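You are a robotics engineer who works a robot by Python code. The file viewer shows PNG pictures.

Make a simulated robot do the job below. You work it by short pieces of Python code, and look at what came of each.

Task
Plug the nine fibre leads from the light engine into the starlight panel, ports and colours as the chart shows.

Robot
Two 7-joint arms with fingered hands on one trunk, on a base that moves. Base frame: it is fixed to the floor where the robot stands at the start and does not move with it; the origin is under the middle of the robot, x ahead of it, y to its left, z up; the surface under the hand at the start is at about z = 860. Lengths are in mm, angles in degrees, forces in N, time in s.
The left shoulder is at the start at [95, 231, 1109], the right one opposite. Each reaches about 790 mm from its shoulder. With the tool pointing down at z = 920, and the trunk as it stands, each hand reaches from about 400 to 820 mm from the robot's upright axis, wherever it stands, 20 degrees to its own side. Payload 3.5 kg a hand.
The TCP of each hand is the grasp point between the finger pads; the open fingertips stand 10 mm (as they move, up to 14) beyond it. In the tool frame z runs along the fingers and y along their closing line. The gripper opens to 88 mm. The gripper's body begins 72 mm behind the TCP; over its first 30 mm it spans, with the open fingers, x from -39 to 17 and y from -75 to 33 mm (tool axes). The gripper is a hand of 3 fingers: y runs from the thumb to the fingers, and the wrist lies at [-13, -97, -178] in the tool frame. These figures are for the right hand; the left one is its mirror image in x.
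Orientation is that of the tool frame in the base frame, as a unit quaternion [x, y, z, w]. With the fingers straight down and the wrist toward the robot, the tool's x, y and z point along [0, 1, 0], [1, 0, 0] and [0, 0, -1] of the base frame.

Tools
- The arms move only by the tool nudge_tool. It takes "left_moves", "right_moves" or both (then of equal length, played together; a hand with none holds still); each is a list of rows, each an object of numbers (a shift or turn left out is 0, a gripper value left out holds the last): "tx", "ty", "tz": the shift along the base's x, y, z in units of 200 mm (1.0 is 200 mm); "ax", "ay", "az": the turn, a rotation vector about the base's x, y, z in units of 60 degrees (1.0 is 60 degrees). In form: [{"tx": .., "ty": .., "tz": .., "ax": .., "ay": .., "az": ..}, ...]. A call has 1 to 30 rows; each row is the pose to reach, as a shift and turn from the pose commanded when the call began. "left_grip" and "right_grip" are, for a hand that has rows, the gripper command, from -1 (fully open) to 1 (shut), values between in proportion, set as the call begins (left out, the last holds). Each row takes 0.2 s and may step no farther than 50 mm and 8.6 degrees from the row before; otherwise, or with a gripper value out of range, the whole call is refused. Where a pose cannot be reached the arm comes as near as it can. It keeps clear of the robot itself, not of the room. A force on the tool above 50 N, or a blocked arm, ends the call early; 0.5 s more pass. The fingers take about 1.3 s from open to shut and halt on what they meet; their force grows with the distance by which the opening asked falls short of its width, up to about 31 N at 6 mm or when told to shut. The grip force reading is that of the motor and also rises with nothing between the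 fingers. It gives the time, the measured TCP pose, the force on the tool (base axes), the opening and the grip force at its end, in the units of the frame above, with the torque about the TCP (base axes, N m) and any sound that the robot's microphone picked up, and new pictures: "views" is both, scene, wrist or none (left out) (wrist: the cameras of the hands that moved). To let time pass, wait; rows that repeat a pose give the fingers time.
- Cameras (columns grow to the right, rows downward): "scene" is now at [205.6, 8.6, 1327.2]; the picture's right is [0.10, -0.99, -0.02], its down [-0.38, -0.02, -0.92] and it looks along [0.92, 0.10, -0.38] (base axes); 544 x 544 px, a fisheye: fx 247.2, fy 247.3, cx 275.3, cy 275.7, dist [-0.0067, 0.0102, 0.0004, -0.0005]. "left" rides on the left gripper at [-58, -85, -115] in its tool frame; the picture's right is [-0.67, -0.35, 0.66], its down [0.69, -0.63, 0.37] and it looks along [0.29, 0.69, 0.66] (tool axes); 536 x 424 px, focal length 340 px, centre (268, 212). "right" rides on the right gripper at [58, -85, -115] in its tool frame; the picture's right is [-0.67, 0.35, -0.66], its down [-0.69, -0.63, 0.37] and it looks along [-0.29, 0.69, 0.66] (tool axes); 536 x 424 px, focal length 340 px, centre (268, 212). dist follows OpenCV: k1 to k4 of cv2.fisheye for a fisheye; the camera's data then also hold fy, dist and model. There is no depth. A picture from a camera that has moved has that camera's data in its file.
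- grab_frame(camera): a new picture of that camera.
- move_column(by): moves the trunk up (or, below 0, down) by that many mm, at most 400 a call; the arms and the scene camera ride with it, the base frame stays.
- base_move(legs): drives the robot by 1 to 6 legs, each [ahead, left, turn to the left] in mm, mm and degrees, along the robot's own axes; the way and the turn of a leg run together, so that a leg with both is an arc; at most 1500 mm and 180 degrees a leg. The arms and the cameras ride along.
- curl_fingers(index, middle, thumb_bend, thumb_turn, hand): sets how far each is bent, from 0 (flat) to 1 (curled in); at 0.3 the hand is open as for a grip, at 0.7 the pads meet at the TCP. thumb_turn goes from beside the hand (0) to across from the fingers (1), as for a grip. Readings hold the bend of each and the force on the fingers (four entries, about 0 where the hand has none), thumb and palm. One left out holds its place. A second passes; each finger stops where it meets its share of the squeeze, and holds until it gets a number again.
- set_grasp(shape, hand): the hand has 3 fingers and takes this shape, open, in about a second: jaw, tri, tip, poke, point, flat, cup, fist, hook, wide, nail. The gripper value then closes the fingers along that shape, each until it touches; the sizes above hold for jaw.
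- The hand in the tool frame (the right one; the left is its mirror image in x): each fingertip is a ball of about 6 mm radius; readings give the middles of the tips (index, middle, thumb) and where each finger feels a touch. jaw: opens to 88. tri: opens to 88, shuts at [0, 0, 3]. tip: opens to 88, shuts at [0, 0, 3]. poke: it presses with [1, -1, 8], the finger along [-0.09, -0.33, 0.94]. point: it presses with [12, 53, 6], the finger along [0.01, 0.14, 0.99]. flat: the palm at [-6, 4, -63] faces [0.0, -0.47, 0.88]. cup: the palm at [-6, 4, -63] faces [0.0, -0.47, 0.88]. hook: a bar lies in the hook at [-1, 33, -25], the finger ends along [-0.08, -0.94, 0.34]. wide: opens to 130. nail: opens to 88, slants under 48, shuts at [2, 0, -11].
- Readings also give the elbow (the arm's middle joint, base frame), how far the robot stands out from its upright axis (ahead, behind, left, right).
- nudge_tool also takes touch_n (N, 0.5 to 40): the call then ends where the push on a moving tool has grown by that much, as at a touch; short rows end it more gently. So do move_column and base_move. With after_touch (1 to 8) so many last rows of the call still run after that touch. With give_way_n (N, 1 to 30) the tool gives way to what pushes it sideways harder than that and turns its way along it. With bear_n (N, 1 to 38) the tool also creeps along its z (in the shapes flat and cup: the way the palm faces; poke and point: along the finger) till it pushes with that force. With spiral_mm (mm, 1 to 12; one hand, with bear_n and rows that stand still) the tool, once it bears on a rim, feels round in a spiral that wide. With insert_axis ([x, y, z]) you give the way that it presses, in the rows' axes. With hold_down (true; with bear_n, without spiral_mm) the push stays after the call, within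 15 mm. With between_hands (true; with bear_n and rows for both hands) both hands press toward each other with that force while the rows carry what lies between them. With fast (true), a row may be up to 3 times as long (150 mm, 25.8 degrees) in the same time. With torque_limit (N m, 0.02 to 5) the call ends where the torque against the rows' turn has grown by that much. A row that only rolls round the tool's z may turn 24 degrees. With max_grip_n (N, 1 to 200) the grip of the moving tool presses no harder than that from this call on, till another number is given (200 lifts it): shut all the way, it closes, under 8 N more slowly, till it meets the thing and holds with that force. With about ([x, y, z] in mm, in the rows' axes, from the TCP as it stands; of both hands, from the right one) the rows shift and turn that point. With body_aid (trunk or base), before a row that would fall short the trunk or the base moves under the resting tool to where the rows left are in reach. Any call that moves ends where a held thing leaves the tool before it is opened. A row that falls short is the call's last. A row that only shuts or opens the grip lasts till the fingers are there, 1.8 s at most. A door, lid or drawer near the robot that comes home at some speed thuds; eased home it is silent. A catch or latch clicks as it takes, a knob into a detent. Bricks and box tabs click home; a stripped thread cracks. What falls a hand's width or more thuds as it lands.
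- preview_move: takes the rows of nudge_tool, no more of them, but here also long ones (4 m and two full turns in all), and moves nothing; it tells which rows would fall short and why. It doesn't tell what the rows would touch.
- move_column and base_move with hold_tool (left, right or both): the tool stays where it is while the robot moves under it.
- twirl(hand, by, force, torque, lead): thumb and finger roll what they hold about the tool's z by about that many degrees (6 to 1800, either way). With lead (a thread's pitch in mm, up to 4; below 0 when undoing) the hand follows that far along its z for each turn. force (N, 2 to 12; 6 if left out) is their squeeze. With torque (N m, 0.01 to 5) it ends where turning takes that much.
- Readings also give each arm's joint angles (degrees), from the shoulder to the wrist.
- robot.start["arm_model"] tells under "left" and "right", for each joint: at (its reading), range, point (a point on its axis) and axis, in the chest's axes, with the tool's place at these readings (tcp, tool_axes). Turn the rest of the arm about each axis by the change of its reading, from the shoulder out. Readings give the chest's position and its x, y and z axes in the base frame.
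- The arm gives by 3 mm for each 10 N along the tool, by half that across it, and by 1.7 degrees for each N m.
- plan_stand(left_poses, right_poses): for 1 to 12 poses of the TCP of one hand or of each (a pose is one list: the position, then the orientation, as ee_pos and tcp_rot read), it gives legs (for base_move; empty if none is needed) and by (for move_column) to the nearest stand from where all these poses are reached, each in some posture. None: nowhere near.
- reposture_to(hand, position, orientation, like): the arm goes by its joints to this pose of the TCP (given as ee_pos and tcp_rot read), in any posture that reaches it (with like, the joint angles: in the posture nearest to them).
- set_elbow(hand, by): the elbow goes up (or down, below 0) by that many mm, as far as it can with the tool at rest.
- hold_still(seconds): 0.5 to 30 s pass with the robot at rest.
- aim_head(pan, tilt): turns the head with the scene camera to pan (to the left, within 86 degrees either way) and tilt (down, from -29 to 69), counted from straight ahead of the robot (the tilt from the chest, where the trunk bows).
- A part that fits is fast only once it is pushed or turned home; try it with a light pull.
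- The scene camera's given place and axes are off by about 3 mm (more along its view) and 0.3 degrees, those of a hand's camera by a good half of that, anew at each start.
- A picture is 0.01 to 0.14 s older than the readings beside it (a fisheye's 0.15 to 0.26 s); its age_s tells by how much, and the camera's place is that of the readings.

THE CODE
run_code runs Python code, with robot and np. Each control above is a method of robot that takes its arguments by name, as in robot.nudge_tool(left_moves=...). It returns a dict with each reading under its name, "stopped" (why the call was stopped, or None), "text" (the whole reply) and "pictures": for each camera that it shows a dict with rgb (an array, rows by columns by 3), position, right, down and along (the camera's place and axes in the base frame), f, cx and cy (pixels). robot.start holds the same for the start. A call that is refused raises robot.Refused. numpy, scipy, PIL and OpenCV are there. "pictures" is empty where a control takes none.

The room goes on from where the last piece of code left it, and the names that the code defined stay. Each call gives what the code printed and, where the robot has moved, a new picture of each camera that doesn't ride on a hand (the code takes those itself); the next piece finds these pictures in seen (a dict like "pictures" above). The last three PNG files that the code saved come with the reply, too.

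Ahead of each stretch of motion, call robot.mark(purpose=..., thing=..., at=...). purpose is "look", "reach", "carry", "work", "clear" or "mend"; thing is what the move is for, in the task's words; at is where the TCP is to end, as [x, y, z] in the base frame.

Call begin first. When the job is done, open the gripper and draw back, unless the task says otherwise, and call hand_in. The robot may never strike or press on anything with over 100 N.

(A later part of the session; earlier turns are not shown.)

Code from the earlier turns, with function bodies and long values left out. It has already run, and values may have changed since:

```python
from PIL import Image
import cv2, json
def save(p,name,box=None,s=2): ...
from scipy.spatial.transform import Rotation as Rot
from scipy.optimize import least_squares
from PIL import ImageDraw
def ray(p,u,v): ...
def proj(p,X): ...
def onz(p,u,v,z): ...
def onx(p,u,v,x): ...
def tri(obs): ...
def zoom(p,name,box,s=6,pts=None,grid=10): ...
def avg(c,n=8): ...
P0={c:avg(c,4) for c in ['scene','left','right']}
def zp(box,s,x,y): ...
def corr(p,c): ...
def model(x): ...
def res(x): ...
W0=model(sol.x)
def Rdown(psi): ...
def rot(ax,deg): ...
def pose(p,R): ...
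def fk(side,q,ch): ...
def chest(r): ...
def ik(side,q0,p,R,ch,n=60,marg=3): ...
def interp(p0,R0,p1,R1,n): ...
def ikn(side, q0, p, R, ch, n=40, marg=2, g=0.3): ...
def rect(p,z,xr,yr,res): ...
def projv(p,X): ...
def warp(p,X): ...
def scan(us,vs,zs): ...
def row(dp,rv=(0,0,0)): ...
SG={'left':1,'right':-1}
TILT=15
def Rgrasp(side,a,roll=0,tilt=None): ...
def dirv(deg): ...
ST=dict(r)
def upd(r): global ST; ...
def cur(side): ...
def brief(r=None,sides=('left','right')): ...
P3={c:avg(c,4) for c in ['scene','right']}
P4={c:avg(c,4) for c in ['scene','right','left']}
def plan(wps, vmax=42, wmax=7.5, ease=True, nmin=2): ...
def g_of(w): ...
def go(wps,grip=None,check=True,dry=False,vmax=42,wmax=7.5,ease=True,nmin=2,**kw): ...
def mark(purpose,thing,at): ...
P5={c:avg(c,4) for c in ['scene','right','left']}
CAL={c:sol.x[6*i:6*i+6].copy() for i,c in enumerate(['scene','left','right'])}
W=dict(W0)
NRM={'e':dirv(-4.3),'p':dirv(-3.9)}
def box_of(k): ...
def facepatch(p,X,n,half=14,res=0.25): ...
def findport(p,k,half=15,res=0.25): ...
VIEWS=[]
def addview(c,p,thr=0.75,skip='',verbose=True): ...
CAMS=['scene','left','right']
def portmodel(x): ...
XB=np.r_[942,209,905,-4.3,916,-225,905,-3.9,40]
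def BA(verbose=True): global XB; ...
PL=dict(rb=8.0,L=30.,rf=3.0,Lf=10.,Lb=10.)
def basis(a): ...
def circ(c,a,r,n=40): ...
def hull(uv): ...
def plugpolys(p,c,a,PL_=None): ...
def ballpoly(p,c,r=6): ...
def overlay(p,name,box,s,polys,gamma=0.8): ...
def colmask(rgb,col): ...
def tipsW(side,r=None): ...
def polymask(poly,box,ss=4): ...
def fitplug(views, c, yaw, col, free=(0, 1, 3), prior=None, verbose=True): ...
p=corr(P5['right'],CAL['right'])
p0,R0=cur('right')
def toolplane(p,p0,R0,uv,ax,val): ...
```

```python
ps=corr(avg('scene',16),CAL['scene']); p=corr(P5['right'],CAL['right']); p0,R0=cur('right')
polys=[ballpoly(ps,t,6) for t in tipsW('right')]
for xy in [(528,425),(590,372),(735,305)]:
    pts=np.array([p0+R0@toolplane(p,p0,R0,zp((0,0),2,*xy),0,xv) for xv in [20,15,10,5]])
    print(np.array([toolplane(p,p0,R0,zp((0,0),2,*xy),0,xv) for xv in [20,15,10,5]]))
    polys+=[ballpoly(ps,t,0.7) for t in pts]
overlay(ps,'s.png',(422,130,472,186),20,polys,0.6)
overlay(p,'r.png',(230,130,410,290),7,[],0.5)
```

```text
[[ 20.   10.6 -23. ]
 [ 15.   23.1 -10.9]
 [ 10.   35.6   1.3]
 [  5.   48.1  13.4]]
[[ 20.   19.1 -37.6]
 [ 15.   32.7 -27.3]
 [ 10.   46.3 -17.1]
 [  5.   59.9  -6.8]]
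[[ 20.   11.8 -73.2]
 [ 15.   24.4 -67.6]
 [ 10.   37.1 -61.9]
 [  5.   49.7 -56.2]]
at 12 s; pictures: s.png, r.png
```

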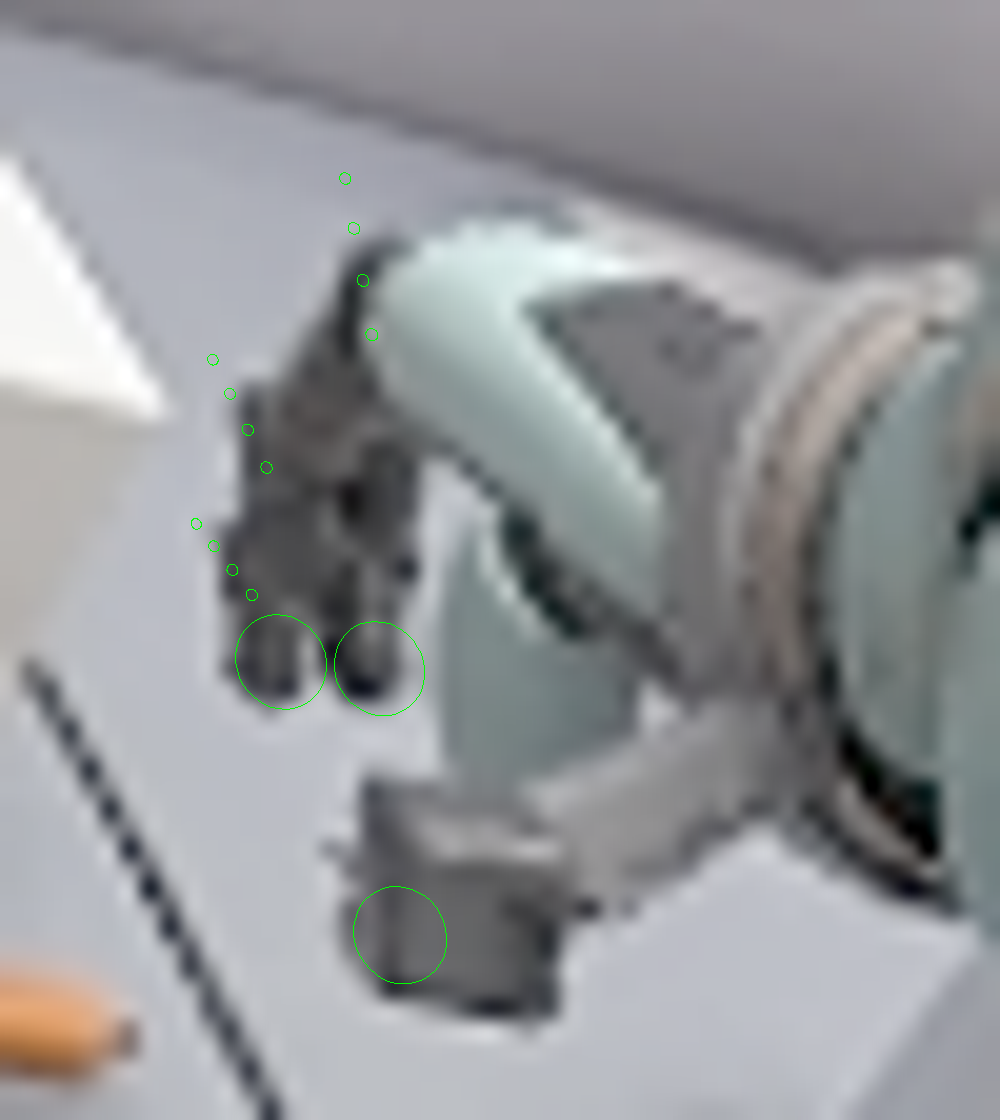

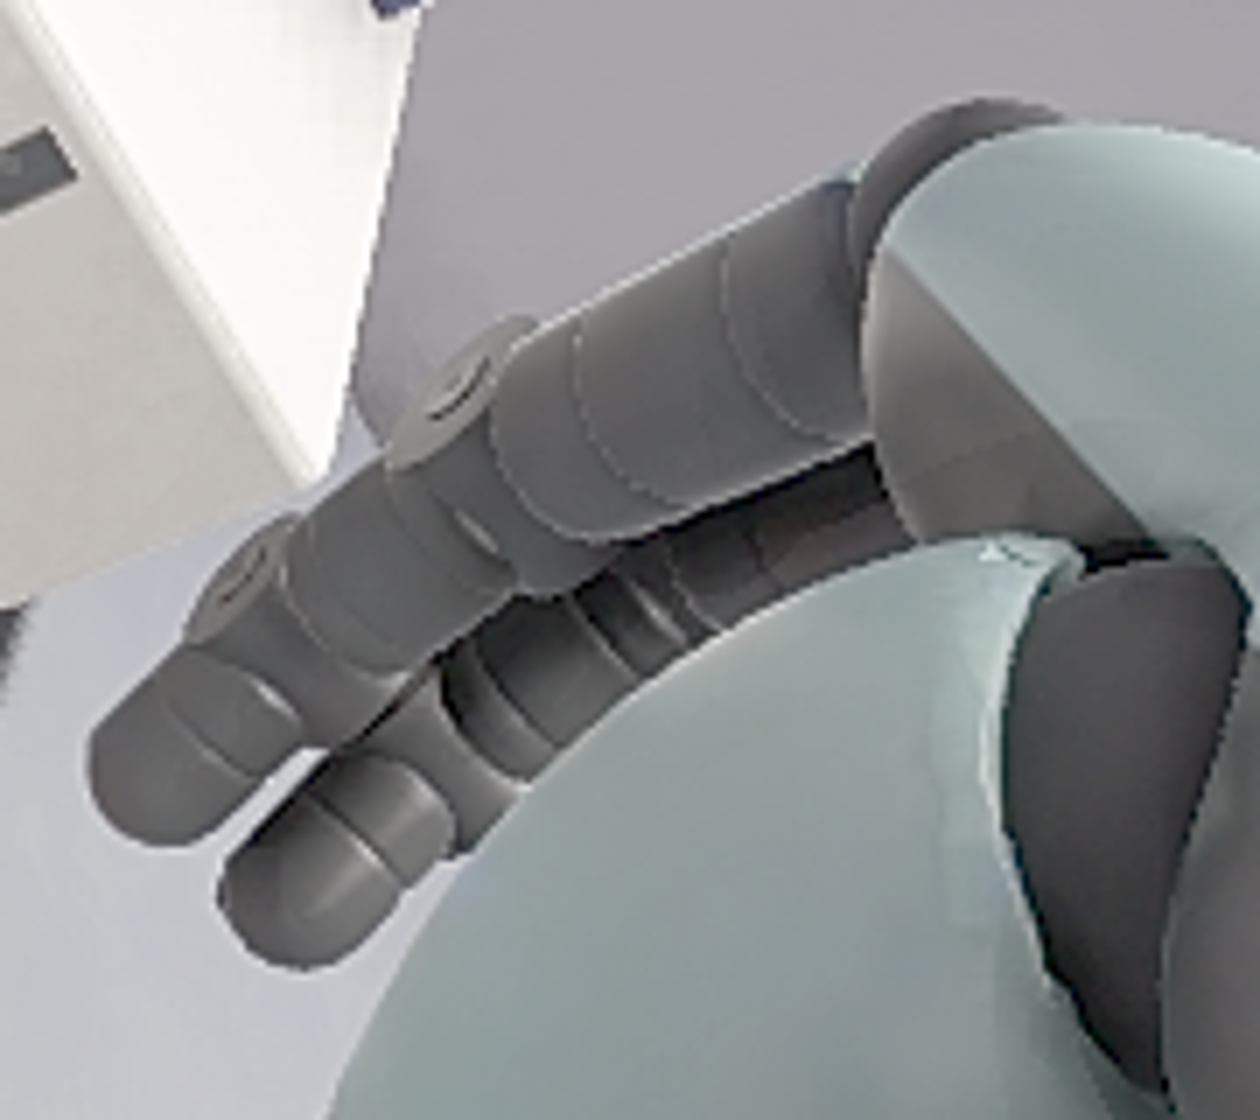

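```python
EXTRA=[]
for side,off in [('right',(-2.8,-3.0)),('left',(-1.2,2.7))]:
    t=tipsW(side)[:2].mean(0); EXTRA.append((side,P5[side],t,proj(corr(P5[side],CAL[side]),t)+off,0.5))
def BA(verbose=False):
    global XB
    n=len(VIEWS)
    def res(x):
        pts=portmodel(x); r=[]
        for j,(c,p,o) in enumerate(VIEWS):
            i=CAMS.index(c); pc=corr(p,x[9+6*i:15+6*i]+x[27+6*j:33+6*j])
            r.append(((projv(pc,np.array([pts[k] for k in o]))-np.array(list(o.values())))/(0.2)).ravel())
        for c,p,X,uv,sg in EXTRA:
            i=CAMS.index(c); r.append((proj(corr(p,x[9+6*i:15+6*i]),X)-uv)/sg)
        r.append(x[9:27]/np.array([2,2,3,.25,.25,.25]+[1.2,1.2,1.8,.15,.15,.15]*2))
        r.append(x[27:]/np.tile([.25,.25,.25,.03,.03,.03],n))
        return np.concatenate(r)
    x0=np.r_[XB,np.concatenate([CAL[c] for c in CAMS]),np.zeros(6*n)]
    s=least_squares(res,x0,loss='soft_l1'); XB=s.x[:9]
    for i,c in enumerate(CAMS): CAL[c]=s.x[9+6*i:15+6*i]
    W.update(portmodel(XB)); NRM['e']=dirv(XB[3]); NRM['p']=dirv(XB[7])
    sd=np.sqrt(np.diag(np.linalg.inv(s.jac.T@s.jac)))
    with np.printoptions(precision=2):
        print('cost',round(s.cost,1),len(s.fun)); print('ports',XB,'\n sd',sd[:9]); print(s.x[9:27].reshape(3,6),'\n sd',sd[15:21])
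        if verbose: print(s.x[27:].reshape(-1,6))
BA()
PL.update(rb=6.6,L=27.2); ZP=866.6; YAW={}
with np.printoptions(precision=2):
  print(fitplug([corr(P['right'],CAL['right']) for P in [P0,P3,P4,P5]],W['r0'],-94,'orange',free=range(6)))
  for side,ks,ang in [('left',['l0','l1'],86),('right',['r0','r1'],-94)]:
    for k in ks:
        x=fitplug([corr(P5[side],CAL[side])],np.r_[W[k][:2],ZP],ang,'orange'); W[k]=x[:3]; YAW[k]=x[3]; print(k,x)
for k,b,ref in [('l0','e','1'),('r0','p','I')]: print(k,'dist to face',(W[ref]-W[k])@NRM[b])
```

```text
cost 31.0 342
ports [ 939.7   205.77  905.69   -4.86  913.69 -228.05  905.29   -4.     40.02] 
 sd [0.77 0.38 0.53 0.08 0.78 0.44 0.53 0.08 0.04]
[[ 0.15  1.94  0.25  0.15  0.42  0.04]
 [ 1.01 -2.08 -0.96 -0.16  0.08 -0.05]
 [ 2.85  1.7  -3.2  -0.07 -0.09  0.  ]] 
 sd [0.36 0.35 0.67 0.07 0.09 0.06]
[ 868.55 -425.78  866.55  -93.16    6.66   26.96]
l0 [915.23 357.7  866.6   86.69   6.6   27.2 ]
l1 [872.35 377.79 866.6   86.59   6.6   27.2 ]
r0 [ 868.72 -425.76  866.6   -93.08    6.6    27.2 ]
r1 [ 831.68 -406.15  866.6   -92.78    6.6    27.2 ]
l0 dist to face 37.243970886832294
r0 dist to face 31.07438978928594
at 12 s; pictures: none, as the robot has not moved
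```

```python
AX=4.5
def outdir(k):  # horizontal direction from thumb to fingers at a lying plug
    a=dirv(YAW[k]); return np.array([a[1],-a[0],0])*(1 if k[0]=='l' else -1)
def gpose(k,roll=0,back=0,z=870.7):
    side='left' if k[0]=='l' else 'right'; a=dirv(YAW[k]); p=W[k]-AX*a-back*outdir(k); p[2]=z
    return p,Rgrasp(side,a,roll)
AL=gpose('l0',9,3.5,872.5); AR=gpose('r0',15,5.0,874.3)
mark('reach','first orange fibre lead',AL[0])
go({'left':[(AL[0]+[-12,0,36],AL[1]),(AL[0]+[0,0,9],AL[1])],'right':[(AR[0]+[-12,0,36],AR[1]),(AR[0]+[0,0,9],AR[1])]},grip=24.5,vmax=22); brief()
print(AL[0],AR[0]);print(tipsW('left'),tipsW('right'),ST['left_finger forces'],ST['right_finger forces'])
def hands(n=3): return {c:avg(c,n) for c in ['left','right']}
P6=hands()
for s,k in [('left','l0'),('right','r0')]:
    p=corr(P6[s],CAL[s]); overlay(p,s[0]+'.png',(130,110,410,380),4,plugpolys(p,W[k],dirv(YAW[k]))[:2]+[ballpoly(p,t) for t in tipsW(s)],0.7)
```

```text
t 13.5 stopped: None | base [254.0, 34.5, -4.2] chest [292.0, 29.1, 1088.9]
  left [910.8, 354.7, 883.4] F [-2.5, -0.4, 0.8] w 24.1 gf 0.0 q [74.8, 78.2, -68.4, 99.3, 61.6, -67.0, 72.1] elb [555.6, 496.8, 1098.7]
  right [863.1, -422.1, 881.6] F [-3.4, -0.1, 2.7] w 24.8 gf 0.0 q [55.0, 76.4, -45.0, 96.5, 53.0, -60.5, 60.9] elb [456.4, -483.6, 1046.6]
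  > left_touch: [-, [9.7, 47.1, -26.4], -]
  > right_touch: [-, [-9.0, 47.2, -24.6], -]
  > left joints allow a turn about the tool's z of: [120.0, -80.0]
  > right joints allow a turn about the tool's z of: [130.0, -120.0]
[911.5 353.4 872.5] [ 864.  -421.   874.3]
[[929.3 350.  881.8]
 [929.  362.4 885.9]
 [892.7 357.2 878.5]] [[ 881.4 -418.8  882.5]
 [ 878.7 -432.7  885.3]
 [ 845.1 -422.6  874.8]] [0.0, 2.4, 0.0, 0.0, 0.0, 0.0] [0.0, 3.2, 0.0, 0.0, 0.1, 0.1]
at 13 s; pictures: scene, l.png, r.png
```

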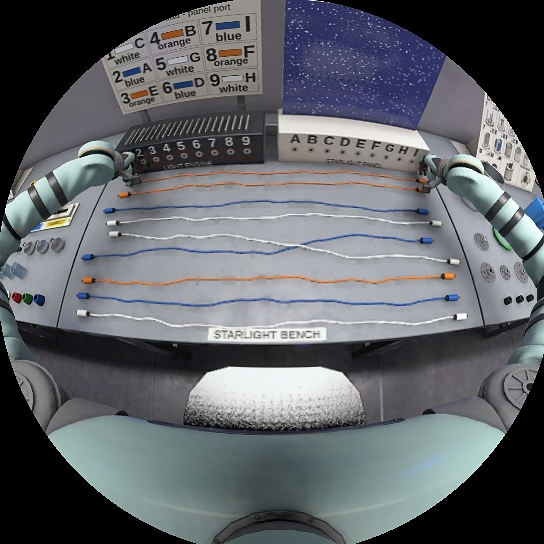

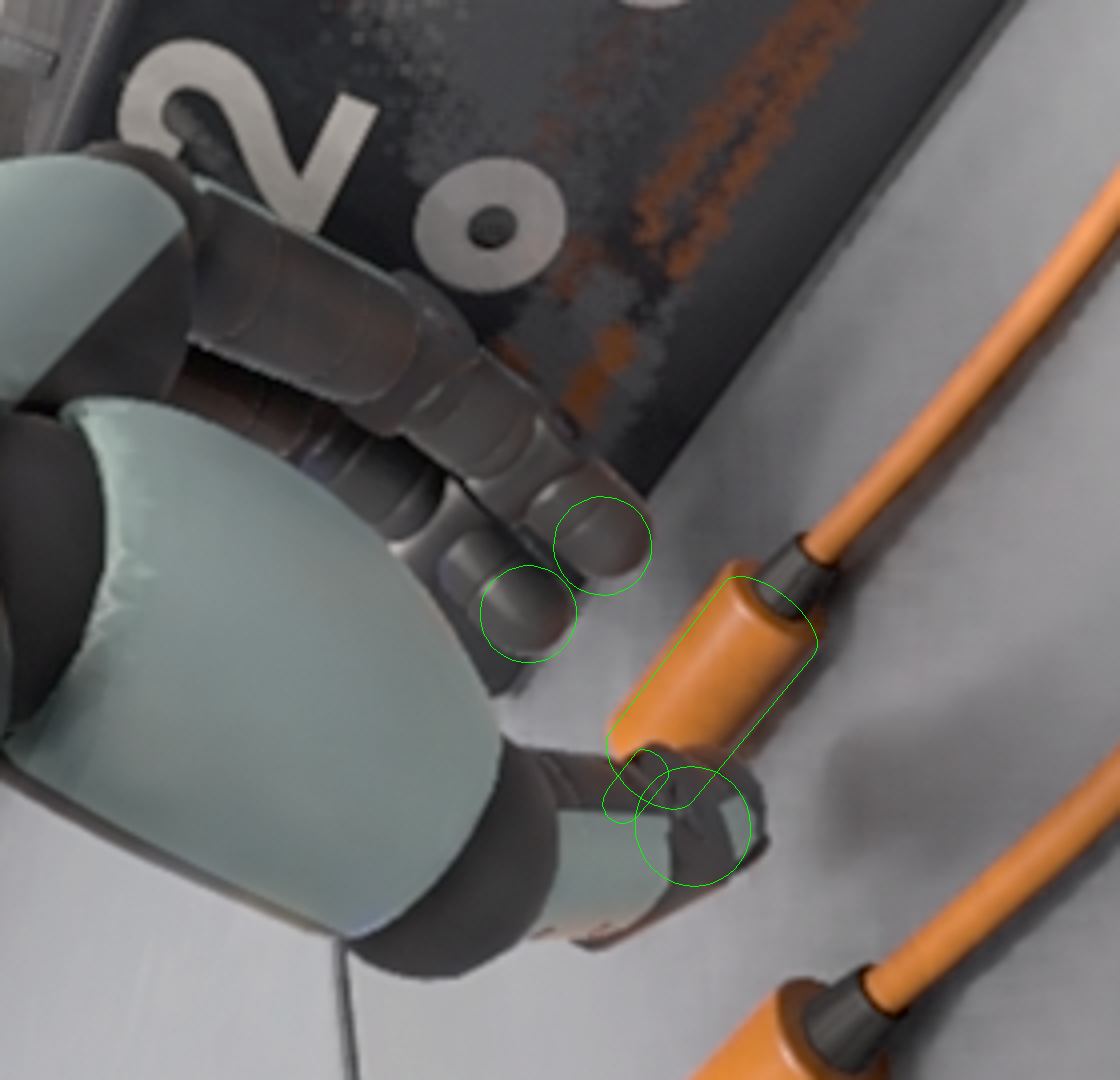

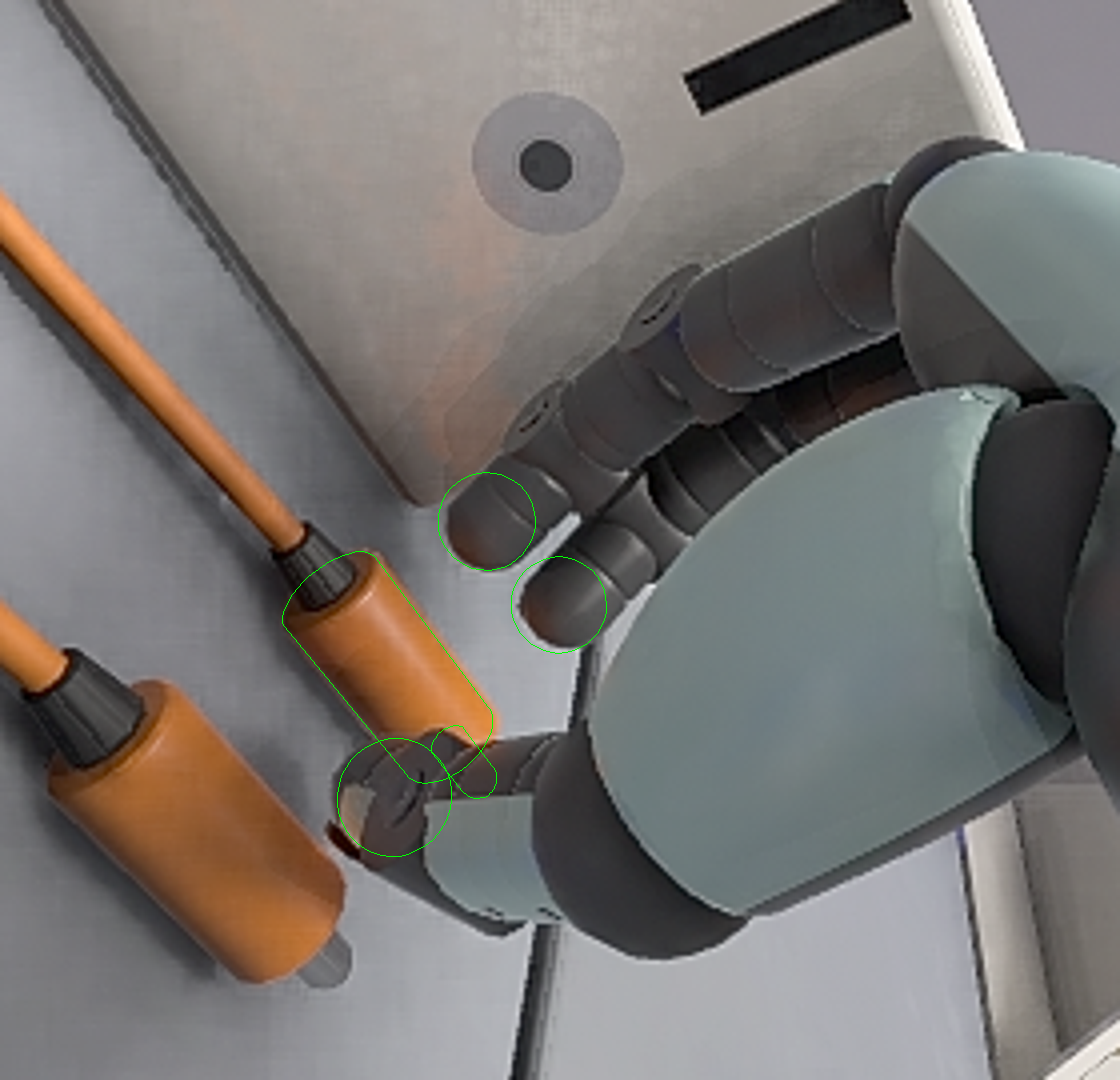

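```python
for s,b,ref in [('left','e','1'),('right','p','I')]:
    p,R=cur(s); t=np.array([9.7,47.1,-26.4] if s=='left' else [-9.0,47.2,-24.6]); X=p+R@t
    print(s,'contact',X,'beyond model face',(X-W[ref])@NRM[b])
FACE_TOUCH={'e':cur('left')[0]+cur('left')[1]@[9.7,47.1,-26.4],'p':cur('right')[0]+cur('right')[1]@[-9.0,47.2,-24.6]}
for s in ['left','right']: addview(s,P6[s],skip='1')
A1={'left':[gpose('l0',9,5.5,872.6)],'right':[gpose('r0',14,7.8,874.2)]}
for s in A1: A1[s][0][0][:2]+=[0,1.0*SG[s]*0]
go(A1,vmax=8,check=False); brief(); print(tipsW('left'),tipsW('right'),ST['left_finger forces'],ST['right_finger forces'])
```

```text
left contact [953.  354.6 918.5] beyond model face 0.649407919006341
right contact [ 901.5 -426.4  919.3] beyond model face 1.6999909153639903
left 2 0.83 [-0.2 -1.9 -0.1]; left 3 0.85 [-0.1 -1.2  0. ]; left 23
right H 0.95 [-0.  -0.4  0.3]; right I 0.89 [-0.  -0.5  0.2]; right HI
t 14.4 stopped: None | base [254.2, 34.5, -4.2] chest [292.4, 28.8, 1088.9]
  left [910.2, 351.9, 873.4] F [-1.1, -0.7, 2.9] w 23.9 gf 0.0 q [73.7, 77.4, -68.6, 99.1, 60.0, -66.5, 73.0] elb [558.5, 496.8, 1093.4]
  right [861.5, -420.3, 875.3] F [-1.4, 0.4, 1.9] w 24.9 gf 0.0 q [55.2, 75.8, -45.5, 96.0, 54.0, -61.2, 60.4] elb [458.3, -483.4, 1045.6]
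  > left_touch: [-, -, [-2.6, -21.3, 9.9]]
  > right_touch: [-, [-8.7, 47.0, -25.6], [2.9, -21.8, 8.7]]
  > left joints allow a turn about the tool's z of: [120.0, -80.0]
  > right joints allow a turn about the tool's z of: [130.0, -120.0]
[[928.7 347.2 871.7]
 [929.6 360.4 874.5]
 [893.7 353.4 868.9]] [[ 879.8 -417.   875.8]
 [ 880.  -430.4  878.8]
 [ 843.4 -420.8  868.9]] [0.1, 0.0, 0.1, 0.0, 3.3, 0.0] [0.0, 1.5, 0.0, 0.1, 1.6, 0.1]
at 14 s; pictures: scene
```

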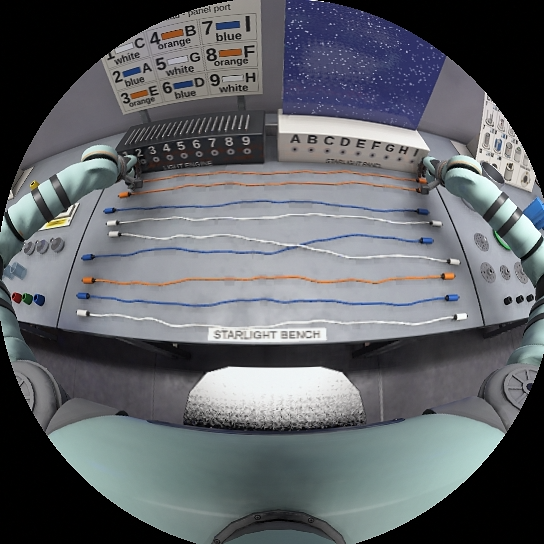

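```python
print(ST['left_fingertips'],ST['right_fingertips'])
B1={'left':[gpose('l0',1,9.5,871.2)],'right':[gpose('r0',1,14.5,871.2)]}
mark('reach','first orange fibre lead',B1['left'][0][0])
go(B1,grip=19,vmax=6,wmax=4,check=False); brief(); print(tipsW('left'),tipsW('right'),ST['left_finger forces'],ST['right_finger forces'])
P7=hands()
def showhands(P,extra=None,box=(190,190,350,350),s=6):
    for c in P:
        if c=='scene': continue
        p=corr(P[c],CAL[c]); overlay(p,c[0]+'.png',box,s,(extra[c](p) if extra else [])+[ballpoly(p,t) for t in tipsW(c)[:2]],0.7)
def nominal(side):
    p,R=cur(side); t=np.radians(TILT); a=R@np.array([SG[side]*np.cos(t),0,np.sin(t)]); c=p+AX*a; return c,a
showhands(P7,{s:(lambda p,s=s:plugpolys(p,np.r_[nominal(s)[0][:2],ZP],nominal(s)[1])[:3]) for s in SG})
```

```text
[[-4.6, 18.3, 3.5], [8.8, 18.8, 4.3], [0.0, -17.1, 2.0]] [[5.1, 17.7, 2.7], [-8.5, 19.3, 3.5], [-0.9, -19.1, 2.1]]
t 15.7 stopped: None | base [254.1, 34.5, -4.2] chest [293.1, 29.3, 1089.6]
  left [906.3, 353.5, 870.5] F [1.3, 0.5, 5.5] w 18.7 gf 0.1 q [77.0, 75.7, -69.6, 94.3, 72.4, -70.8, 65.6] elb [569.5, 486.5, 1098.7]
  right [855.4, -420.9, 871.2] F [0.5, -0.7, 2.6] w 18.5 gf 0.0 q [62.8, 73.3, -48.7, 89.0, 72.4, -72.8, 51.2] elb [484.6, -470.1, 1055.8]
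  > left_touch: [[-8.1, 17.4, 10.2], -, -]
  > right_touch: [[7.7, 17.0, 10.0], -, -]
  > left joints allow a turn about the tool's z of: [100.0, -80.0]
  > right joints allow a turn about the tool's z of: [120.0, -90.0]
[[921.8 348.3 866. ]
 [921.5 362.  871.3]
 [888.6 355.2 867.2]] [[ 871.4 -418.   866.2]
 [ 870.6 -432.2  869.8]
 [ 837.2 -420.6  868.3]] [5.2, 0.0, 0.1, 0.0, 0.0, 0.1] [3.1, 0.1, 0.1, 0.0, 0.0, 0.0]
at 16 s; pictures: scene, l.png, r.png
```

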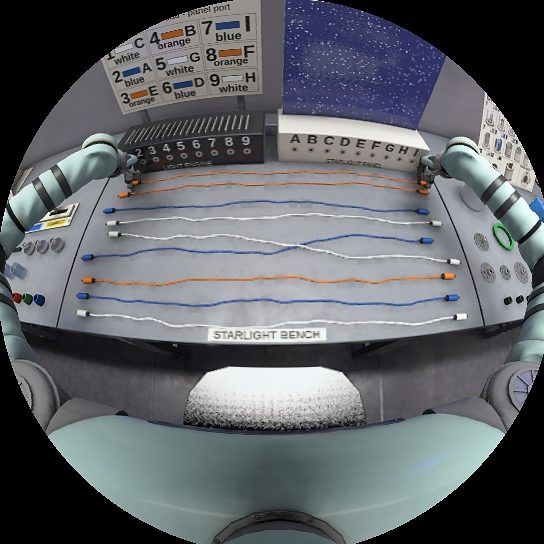

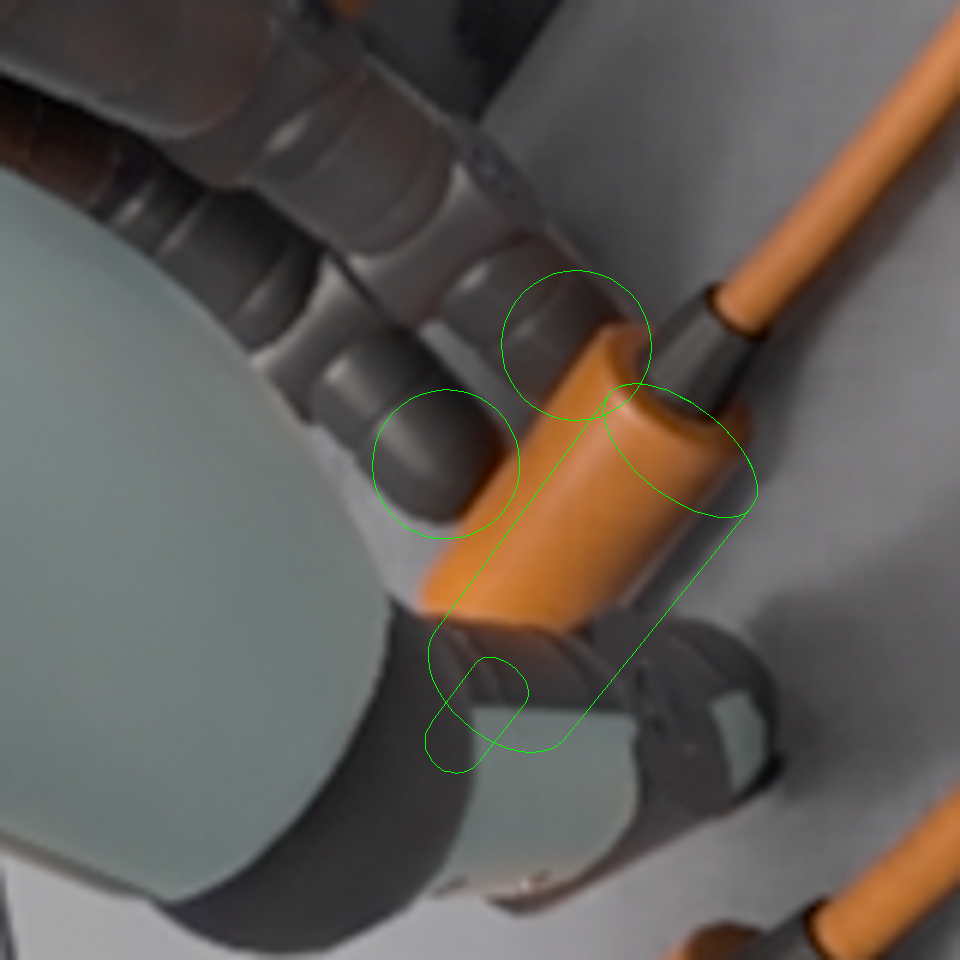

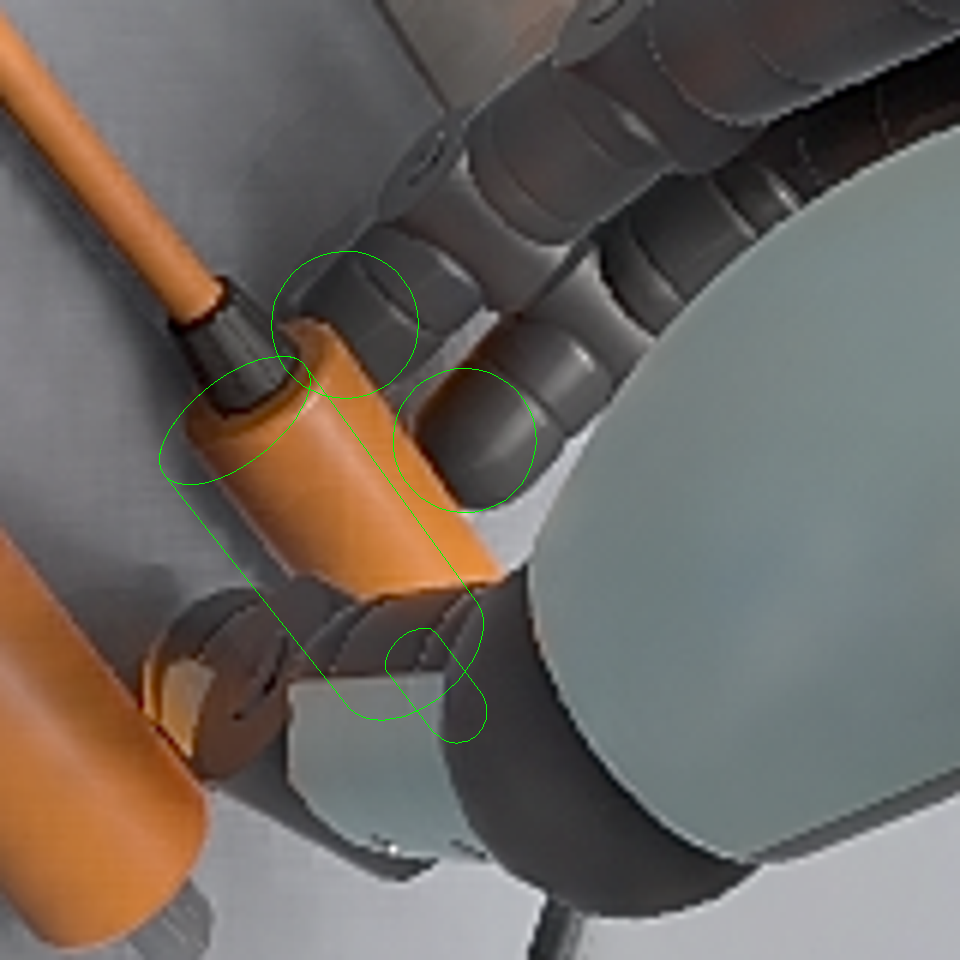

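```python
def shut(dz={'left':0,'right':0},sides=('left','right'),**kw):
    a={}
    for s in sides: a[s+'_moves']=[row([0,0,dz[s]])]*3; a[s+'_grip']=1.0
    return upd(robot.nudge_tool(**a,**kw))
shut({'left':1.2,'right':0.5}); brief(); print(ST['left_fingertips'],ST['right_fingertips'],ST['left_finger forces'],ST['right_finger forces'])
P8=hands()
showhands(P8,{s:(lambda p,s=s:plugpolys(p,np.r_[nominal(s)[0][:2],ZP],nominal(s)[1])[:3]) for s in SG})
```

```text
t 17.4 stopped: None | base [254.1, 34.5, -4.2] chest [293.0, 29.7, 1089.5]
  left [905.3, 355.2, 870.7] F [-0.1, 0.6, 3.8] w 8.3 gf 31.0 q [77.0, 75.8, -69.6, 94.3, 72.6, -70.8, 65.4] elb [566.2, 487.0, 1097.3]
  right [855.2, -420.4, 871.4] F [0.6, 0.4, 3.1] w 5.5 gf 31.1 q [62.8, 73.3, -48.7, 89.0, 72.5, -72.9, 51.1] elb [481.0, -469.8, 1057.2]
  > left_mean force: [0.13, -0.45, 3.19]
  > left_touch: [[-4.3, 7.5, 3.3], [7.7, 6.7, 4.0], [-0.4, -5.6, 2.6]]
  > right_mean force: [0.74, -0.25, 3.99]
  > right_touch: [[6.1, 8.3, 3.8], [-14.0, 6.3, 7.3], [0.6, -5.8, 2.5]]
  > left joints allow a turn about the tool's z of: [100.0, -80.0]
  > right joints allow a turn about the tool's z of: [120.0, -90.0]
[[-3.7, 10.5, 2.7], [8.3, 9.7, 3.7], [0.4, -10.4, 2.2]] [[5.3, 10.5, 3.5], [-12.0, 8.4, 2.9], [0.1, -9.2, 1.7]] [19.1, 10.4, 0.0, 0.1, 29.8, 0.0] [20.2, 10.9, 0.0, 0.0, 29.9, 0.2]
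at 17 s; pictures: scene, l.png, r.png
```

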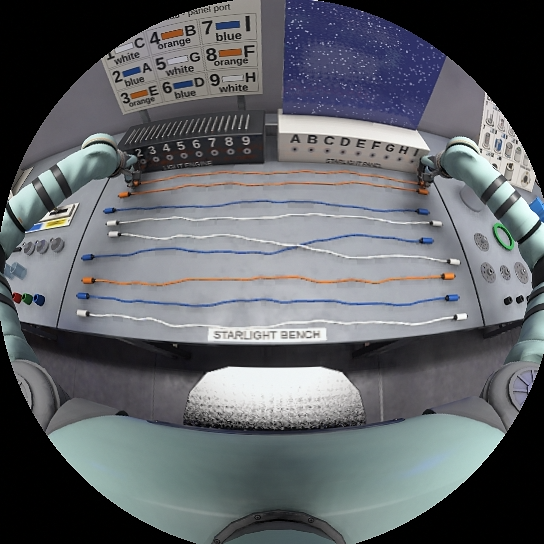

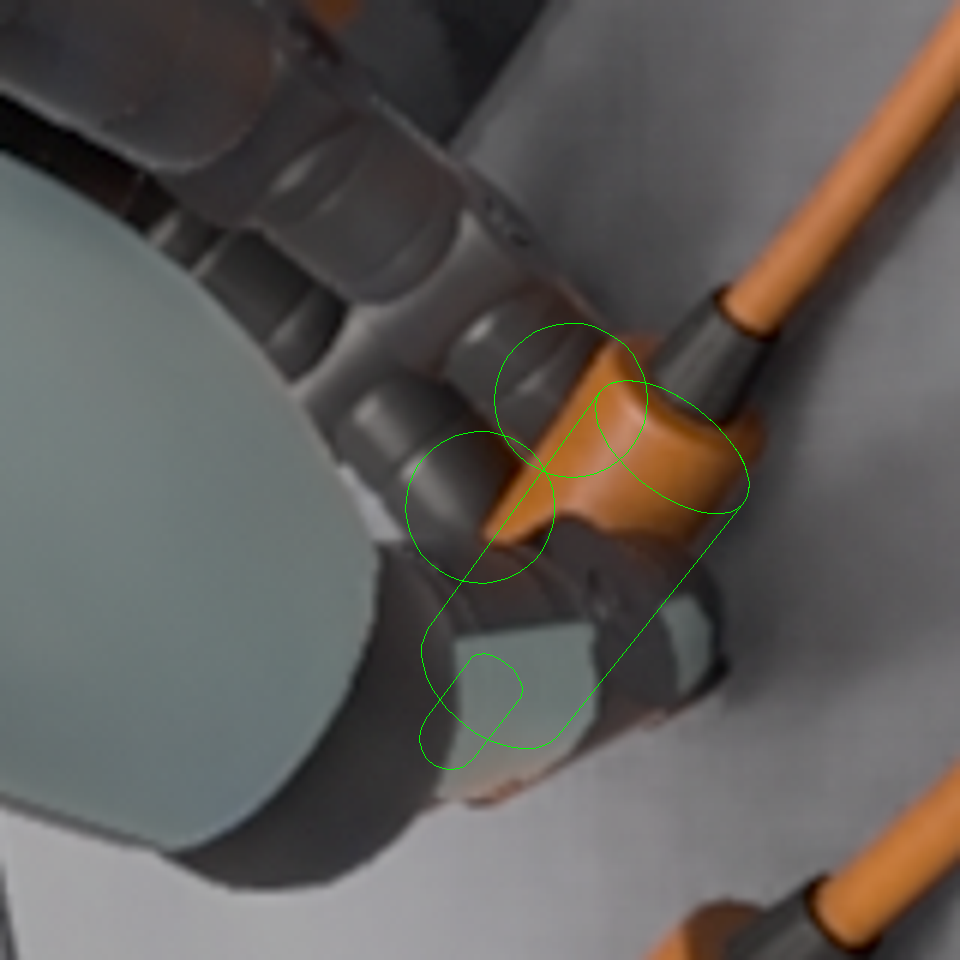

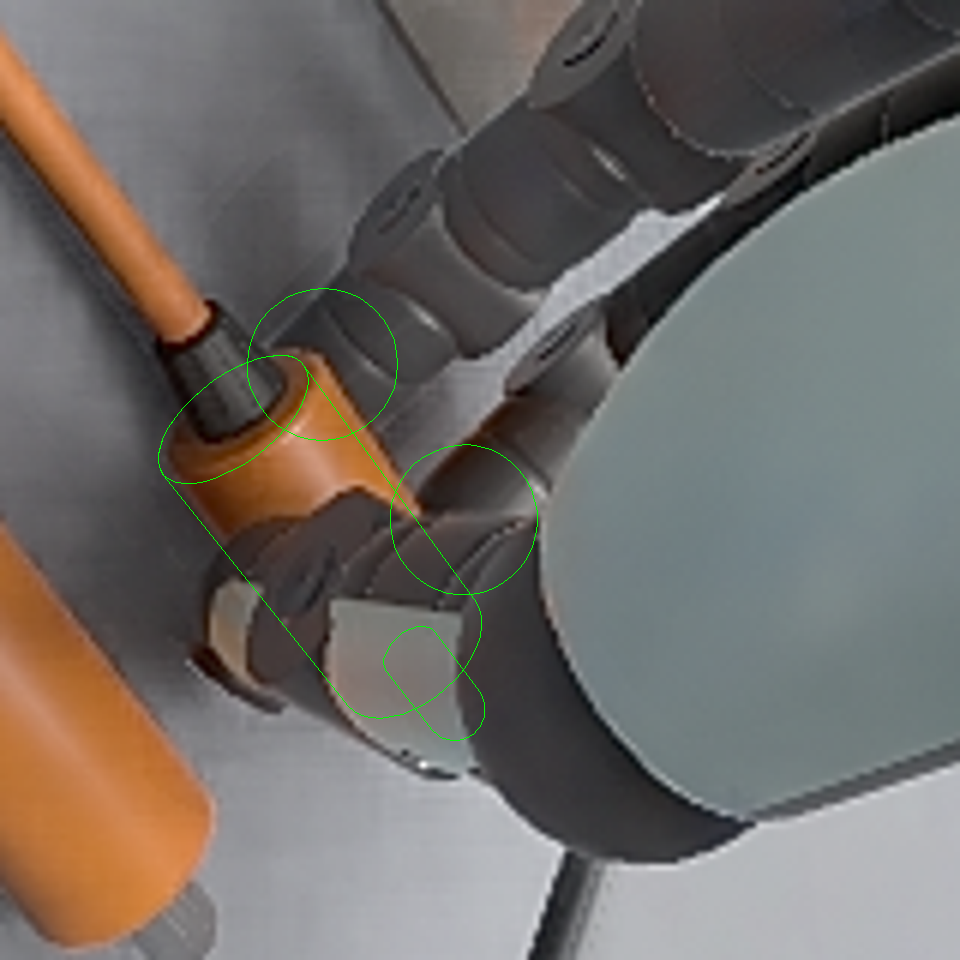

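```python
mark('carry','first orange fibre lead',cur('left')[0]+[-25,-8,35])
go({s:[(cur(s)[0]+[-3,0,12],cur(s)[1]),(cur(s)[0]+[-25,-8*SG[s],35],cur(s)[1])] for s in SG},vmax=20,check=False); brief(); print(ST['left_fingertips'],ST['right_fingertips'],ST['left_finger forces'],ST['right_finger forces'])
P9=hands()
def nominal(side):
    p,R=cur(side); t=np.radians(TILT); a=R@np.array([SG[side]*np.cos(t),0,np.sin(t)]); n=R@np.array([-SG[side]*np.sin(t),0,np.cos(t)]); c=p+AX*a+4.2*n; return c,a
showhands(P9,{s:(lambda p,s=s:plugpolys(p,*nominal(s))[:3]) for s in SG})
```

```text
t 18.5 stopped: None | base [254.1, 34.5, -4.2] chest [292.7, 29.0, 1090.5]
  left [881.3, 345.0, 903.9] F [0.3, -0.4, -0.4] w 7.8 gf 21.6 q [80.5, 80.6, -70.1, 102.7, 76.6, -76.0, 70.0] elb [552.5, 497.2, 1120.1]
  right [830.9, -412.9, 905.1] F [0.4, 0.0, -0.5] w 5.2 gf 21.9 q [63.1, 79.1, -47.3, 97.5, 77.0, -77.6, 55.6] elb [460.6, -483.8, 1078.1]
  > left_touch: [[-2.8, 7.7, 3.0], [8.2, 6.3, 4.2], [-0.1, -6.9, 3.1]]
  > right_touch: [[4.1, 7.0, 3.8], [-7.9, 5.5, 7.6], [-0.5, -6.8, 2.5]]
  > left joints allow a turn about the tool's z of: [130.0, -70.0]
  > right joints allow a turn about the tool's z of: [80.0, -110.0]
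[[-2.8, 10.5, 2.7], [8.6, 10.0, 2.2], [0.4, -10.4, 2.2]] [[3.6, 9.6, 5.0], [-9.0, 8.3, 2.8], [0.1, -9.2, 1.7]] [13.7, 7.1, 0.0, 0.0, 21.0, 0.1] [13.7, 7.6, 0.0, 0.0, 19.6, 0.0]
at 19 s; pictures: scene, l.png, r.png
```

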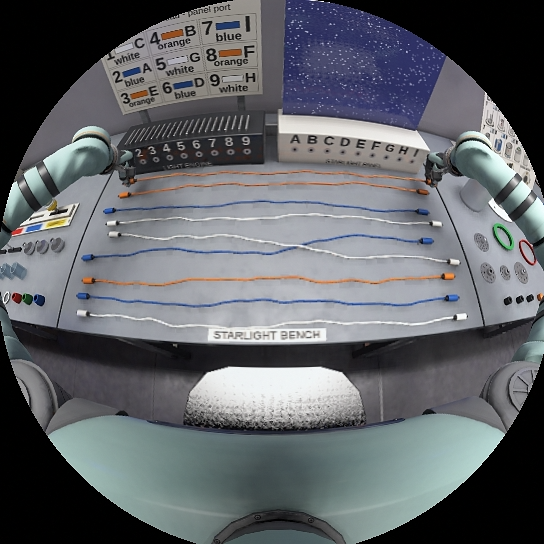

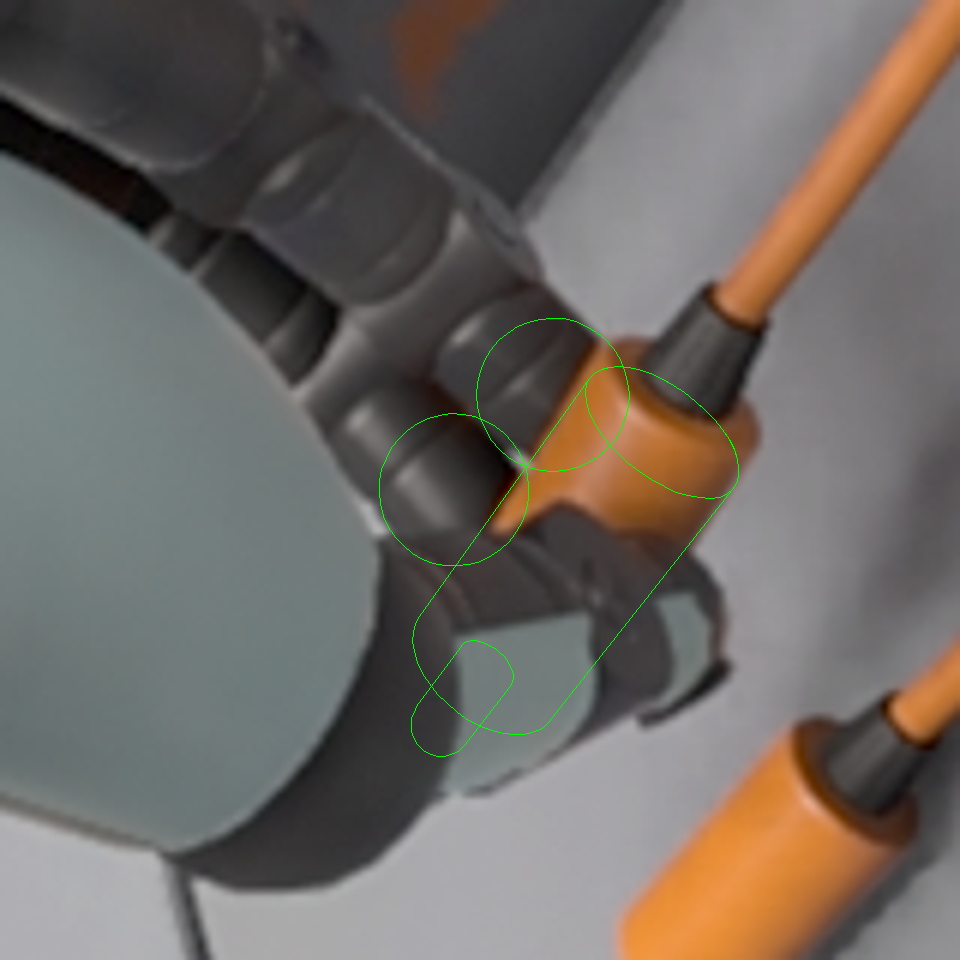

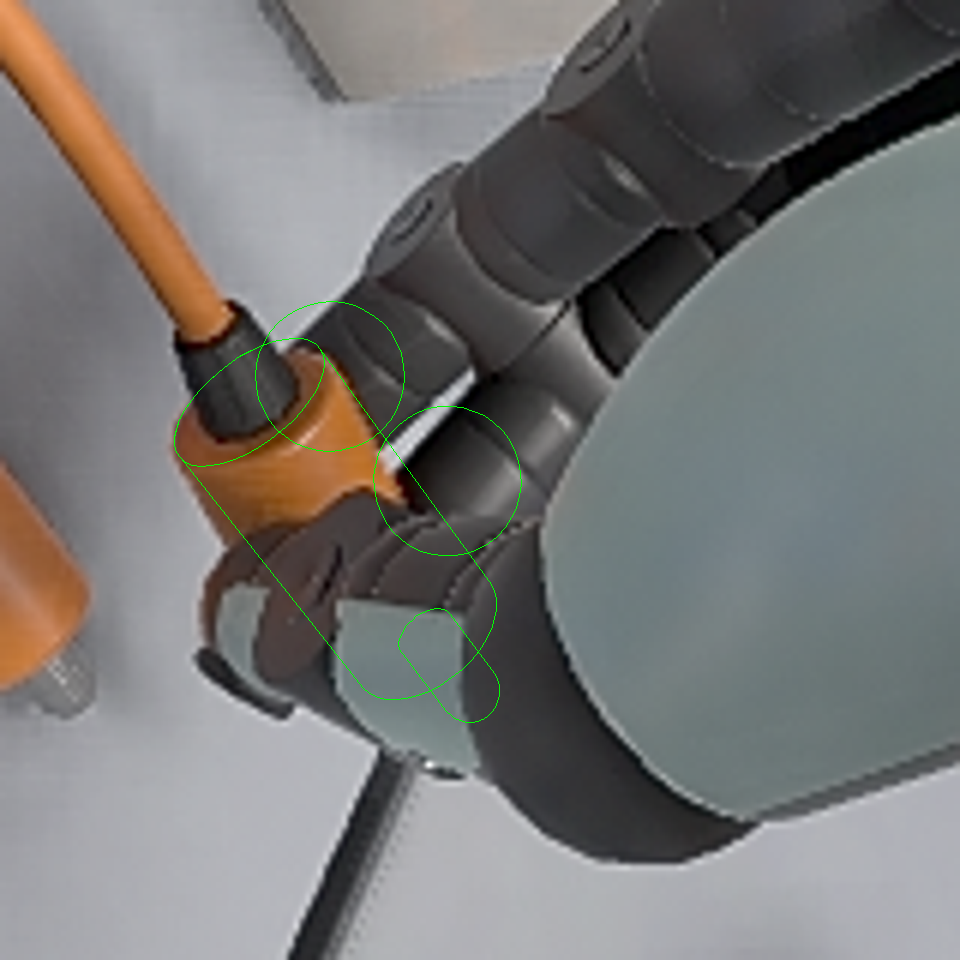

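```python
def ipose(side,k,stand,roll=0):
    n=NRM[box_of(k)]; R=Rgrasp(side,n,roll); t=np.radians(TILT); nn=R@np.array([-SG[side]*np.sin(t),0,np.cos(t)])
    return W[k]-n*(stand+AX+PL['L']/2+PL['Lf'])-4.2*nn,R
def slerp(R0,R1,t): return Rot.from_rotvec(Rot.from_matrix(R1@R0.T).as_rotvec()*t).as_matrix()@R0
def carry_wps(side,k,stand=16,roll=0,zc=935,back=50):
    p0,R0=cur(side); p1,R1=ipose(side,k,stand,roll); n=NRM[box_of(k)]
    m=(p0+p1)/2; m-=n*max(0,(m-p1)@n+back); m[2]=zc
    q=p1-n*22+(p0-p1)*np.array([0,0.06,0])+[0,0,8]
    return [(m,slerp(R0,R1,.55)),(q,slerp(R0,R1,.96)),(p1,R1)]
wp={'left':carry_wps('left','8'),'right':carry_wps('right','F')}
for s in wp: print([w[0] for w in wp[s]])
mark('carry','orange fibre lead 8-F',wp['left'][-1][0])
go(wp,vmax=30,wmax=6); brief(); print(ST['left_fingertips'],ST['right_fingertips'])
P10=hands(4); P10['scene']=avg('scene',6)
save(P10['scene'],'s.png',(100,80,460,260),4);save(P10['right'],'r.png');save(P10['left'],'l.png')
```

```text
[array([846.5, 220.6, 935. ]), array([863.7, 107. , 917.9]), array([885.6,  89.9, 909.9])]
[array([ 811.8, -336.3,  935. ]), array([ 845. , -272.2,  917.5]), array([ 866.9, -264.9,  909.5])]
t 23.1 stopped: stopped in row 20 (right hand): the held thing left the tool; the commanded pose is now the measured one | base [254.1, 34.5, -4.2] chest [292.3, 29.3, 1089.0]
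  left [871.5, 95.9, 916.1] F [0.0, -0.3, 0.4] w 3.1 gf 30.9 q [83.7, 54.1, -60.4, 83.4, 121.5, -68.2, -34.3] elb [637.4, 400.2, 1075.5]
  right [855.5, -267.7, 915.8] F [-0.1, 0.1, 0.3] w 0.0 gf 24.9 q [69.9, 60.9, -40.4, 74.7, 130.3, -87.0, -46.1] elb [534.5, -429.7, 1045.7]
  > left joints allow a turn about the tool's z of: [210.0, -140.0]
  > right joints allow a turn about the tool's z of: [150.0, -190.0]
  > heard: thud
  > stopped in row 20 (right hand): the held thing left the tool; the commanded pose is now the measured one
[[-5.2, 2.9, -0.1], [9.9, 2.7, 1.2], [1.1, 5.4, -3.4]] [[5.4, 1.9, 2.1], [-9.6, 2.2, 3.3], [-0.9, 5.1, -1.1]]
at 23 s; pictures: scene, s.png, r.png, l.png
```

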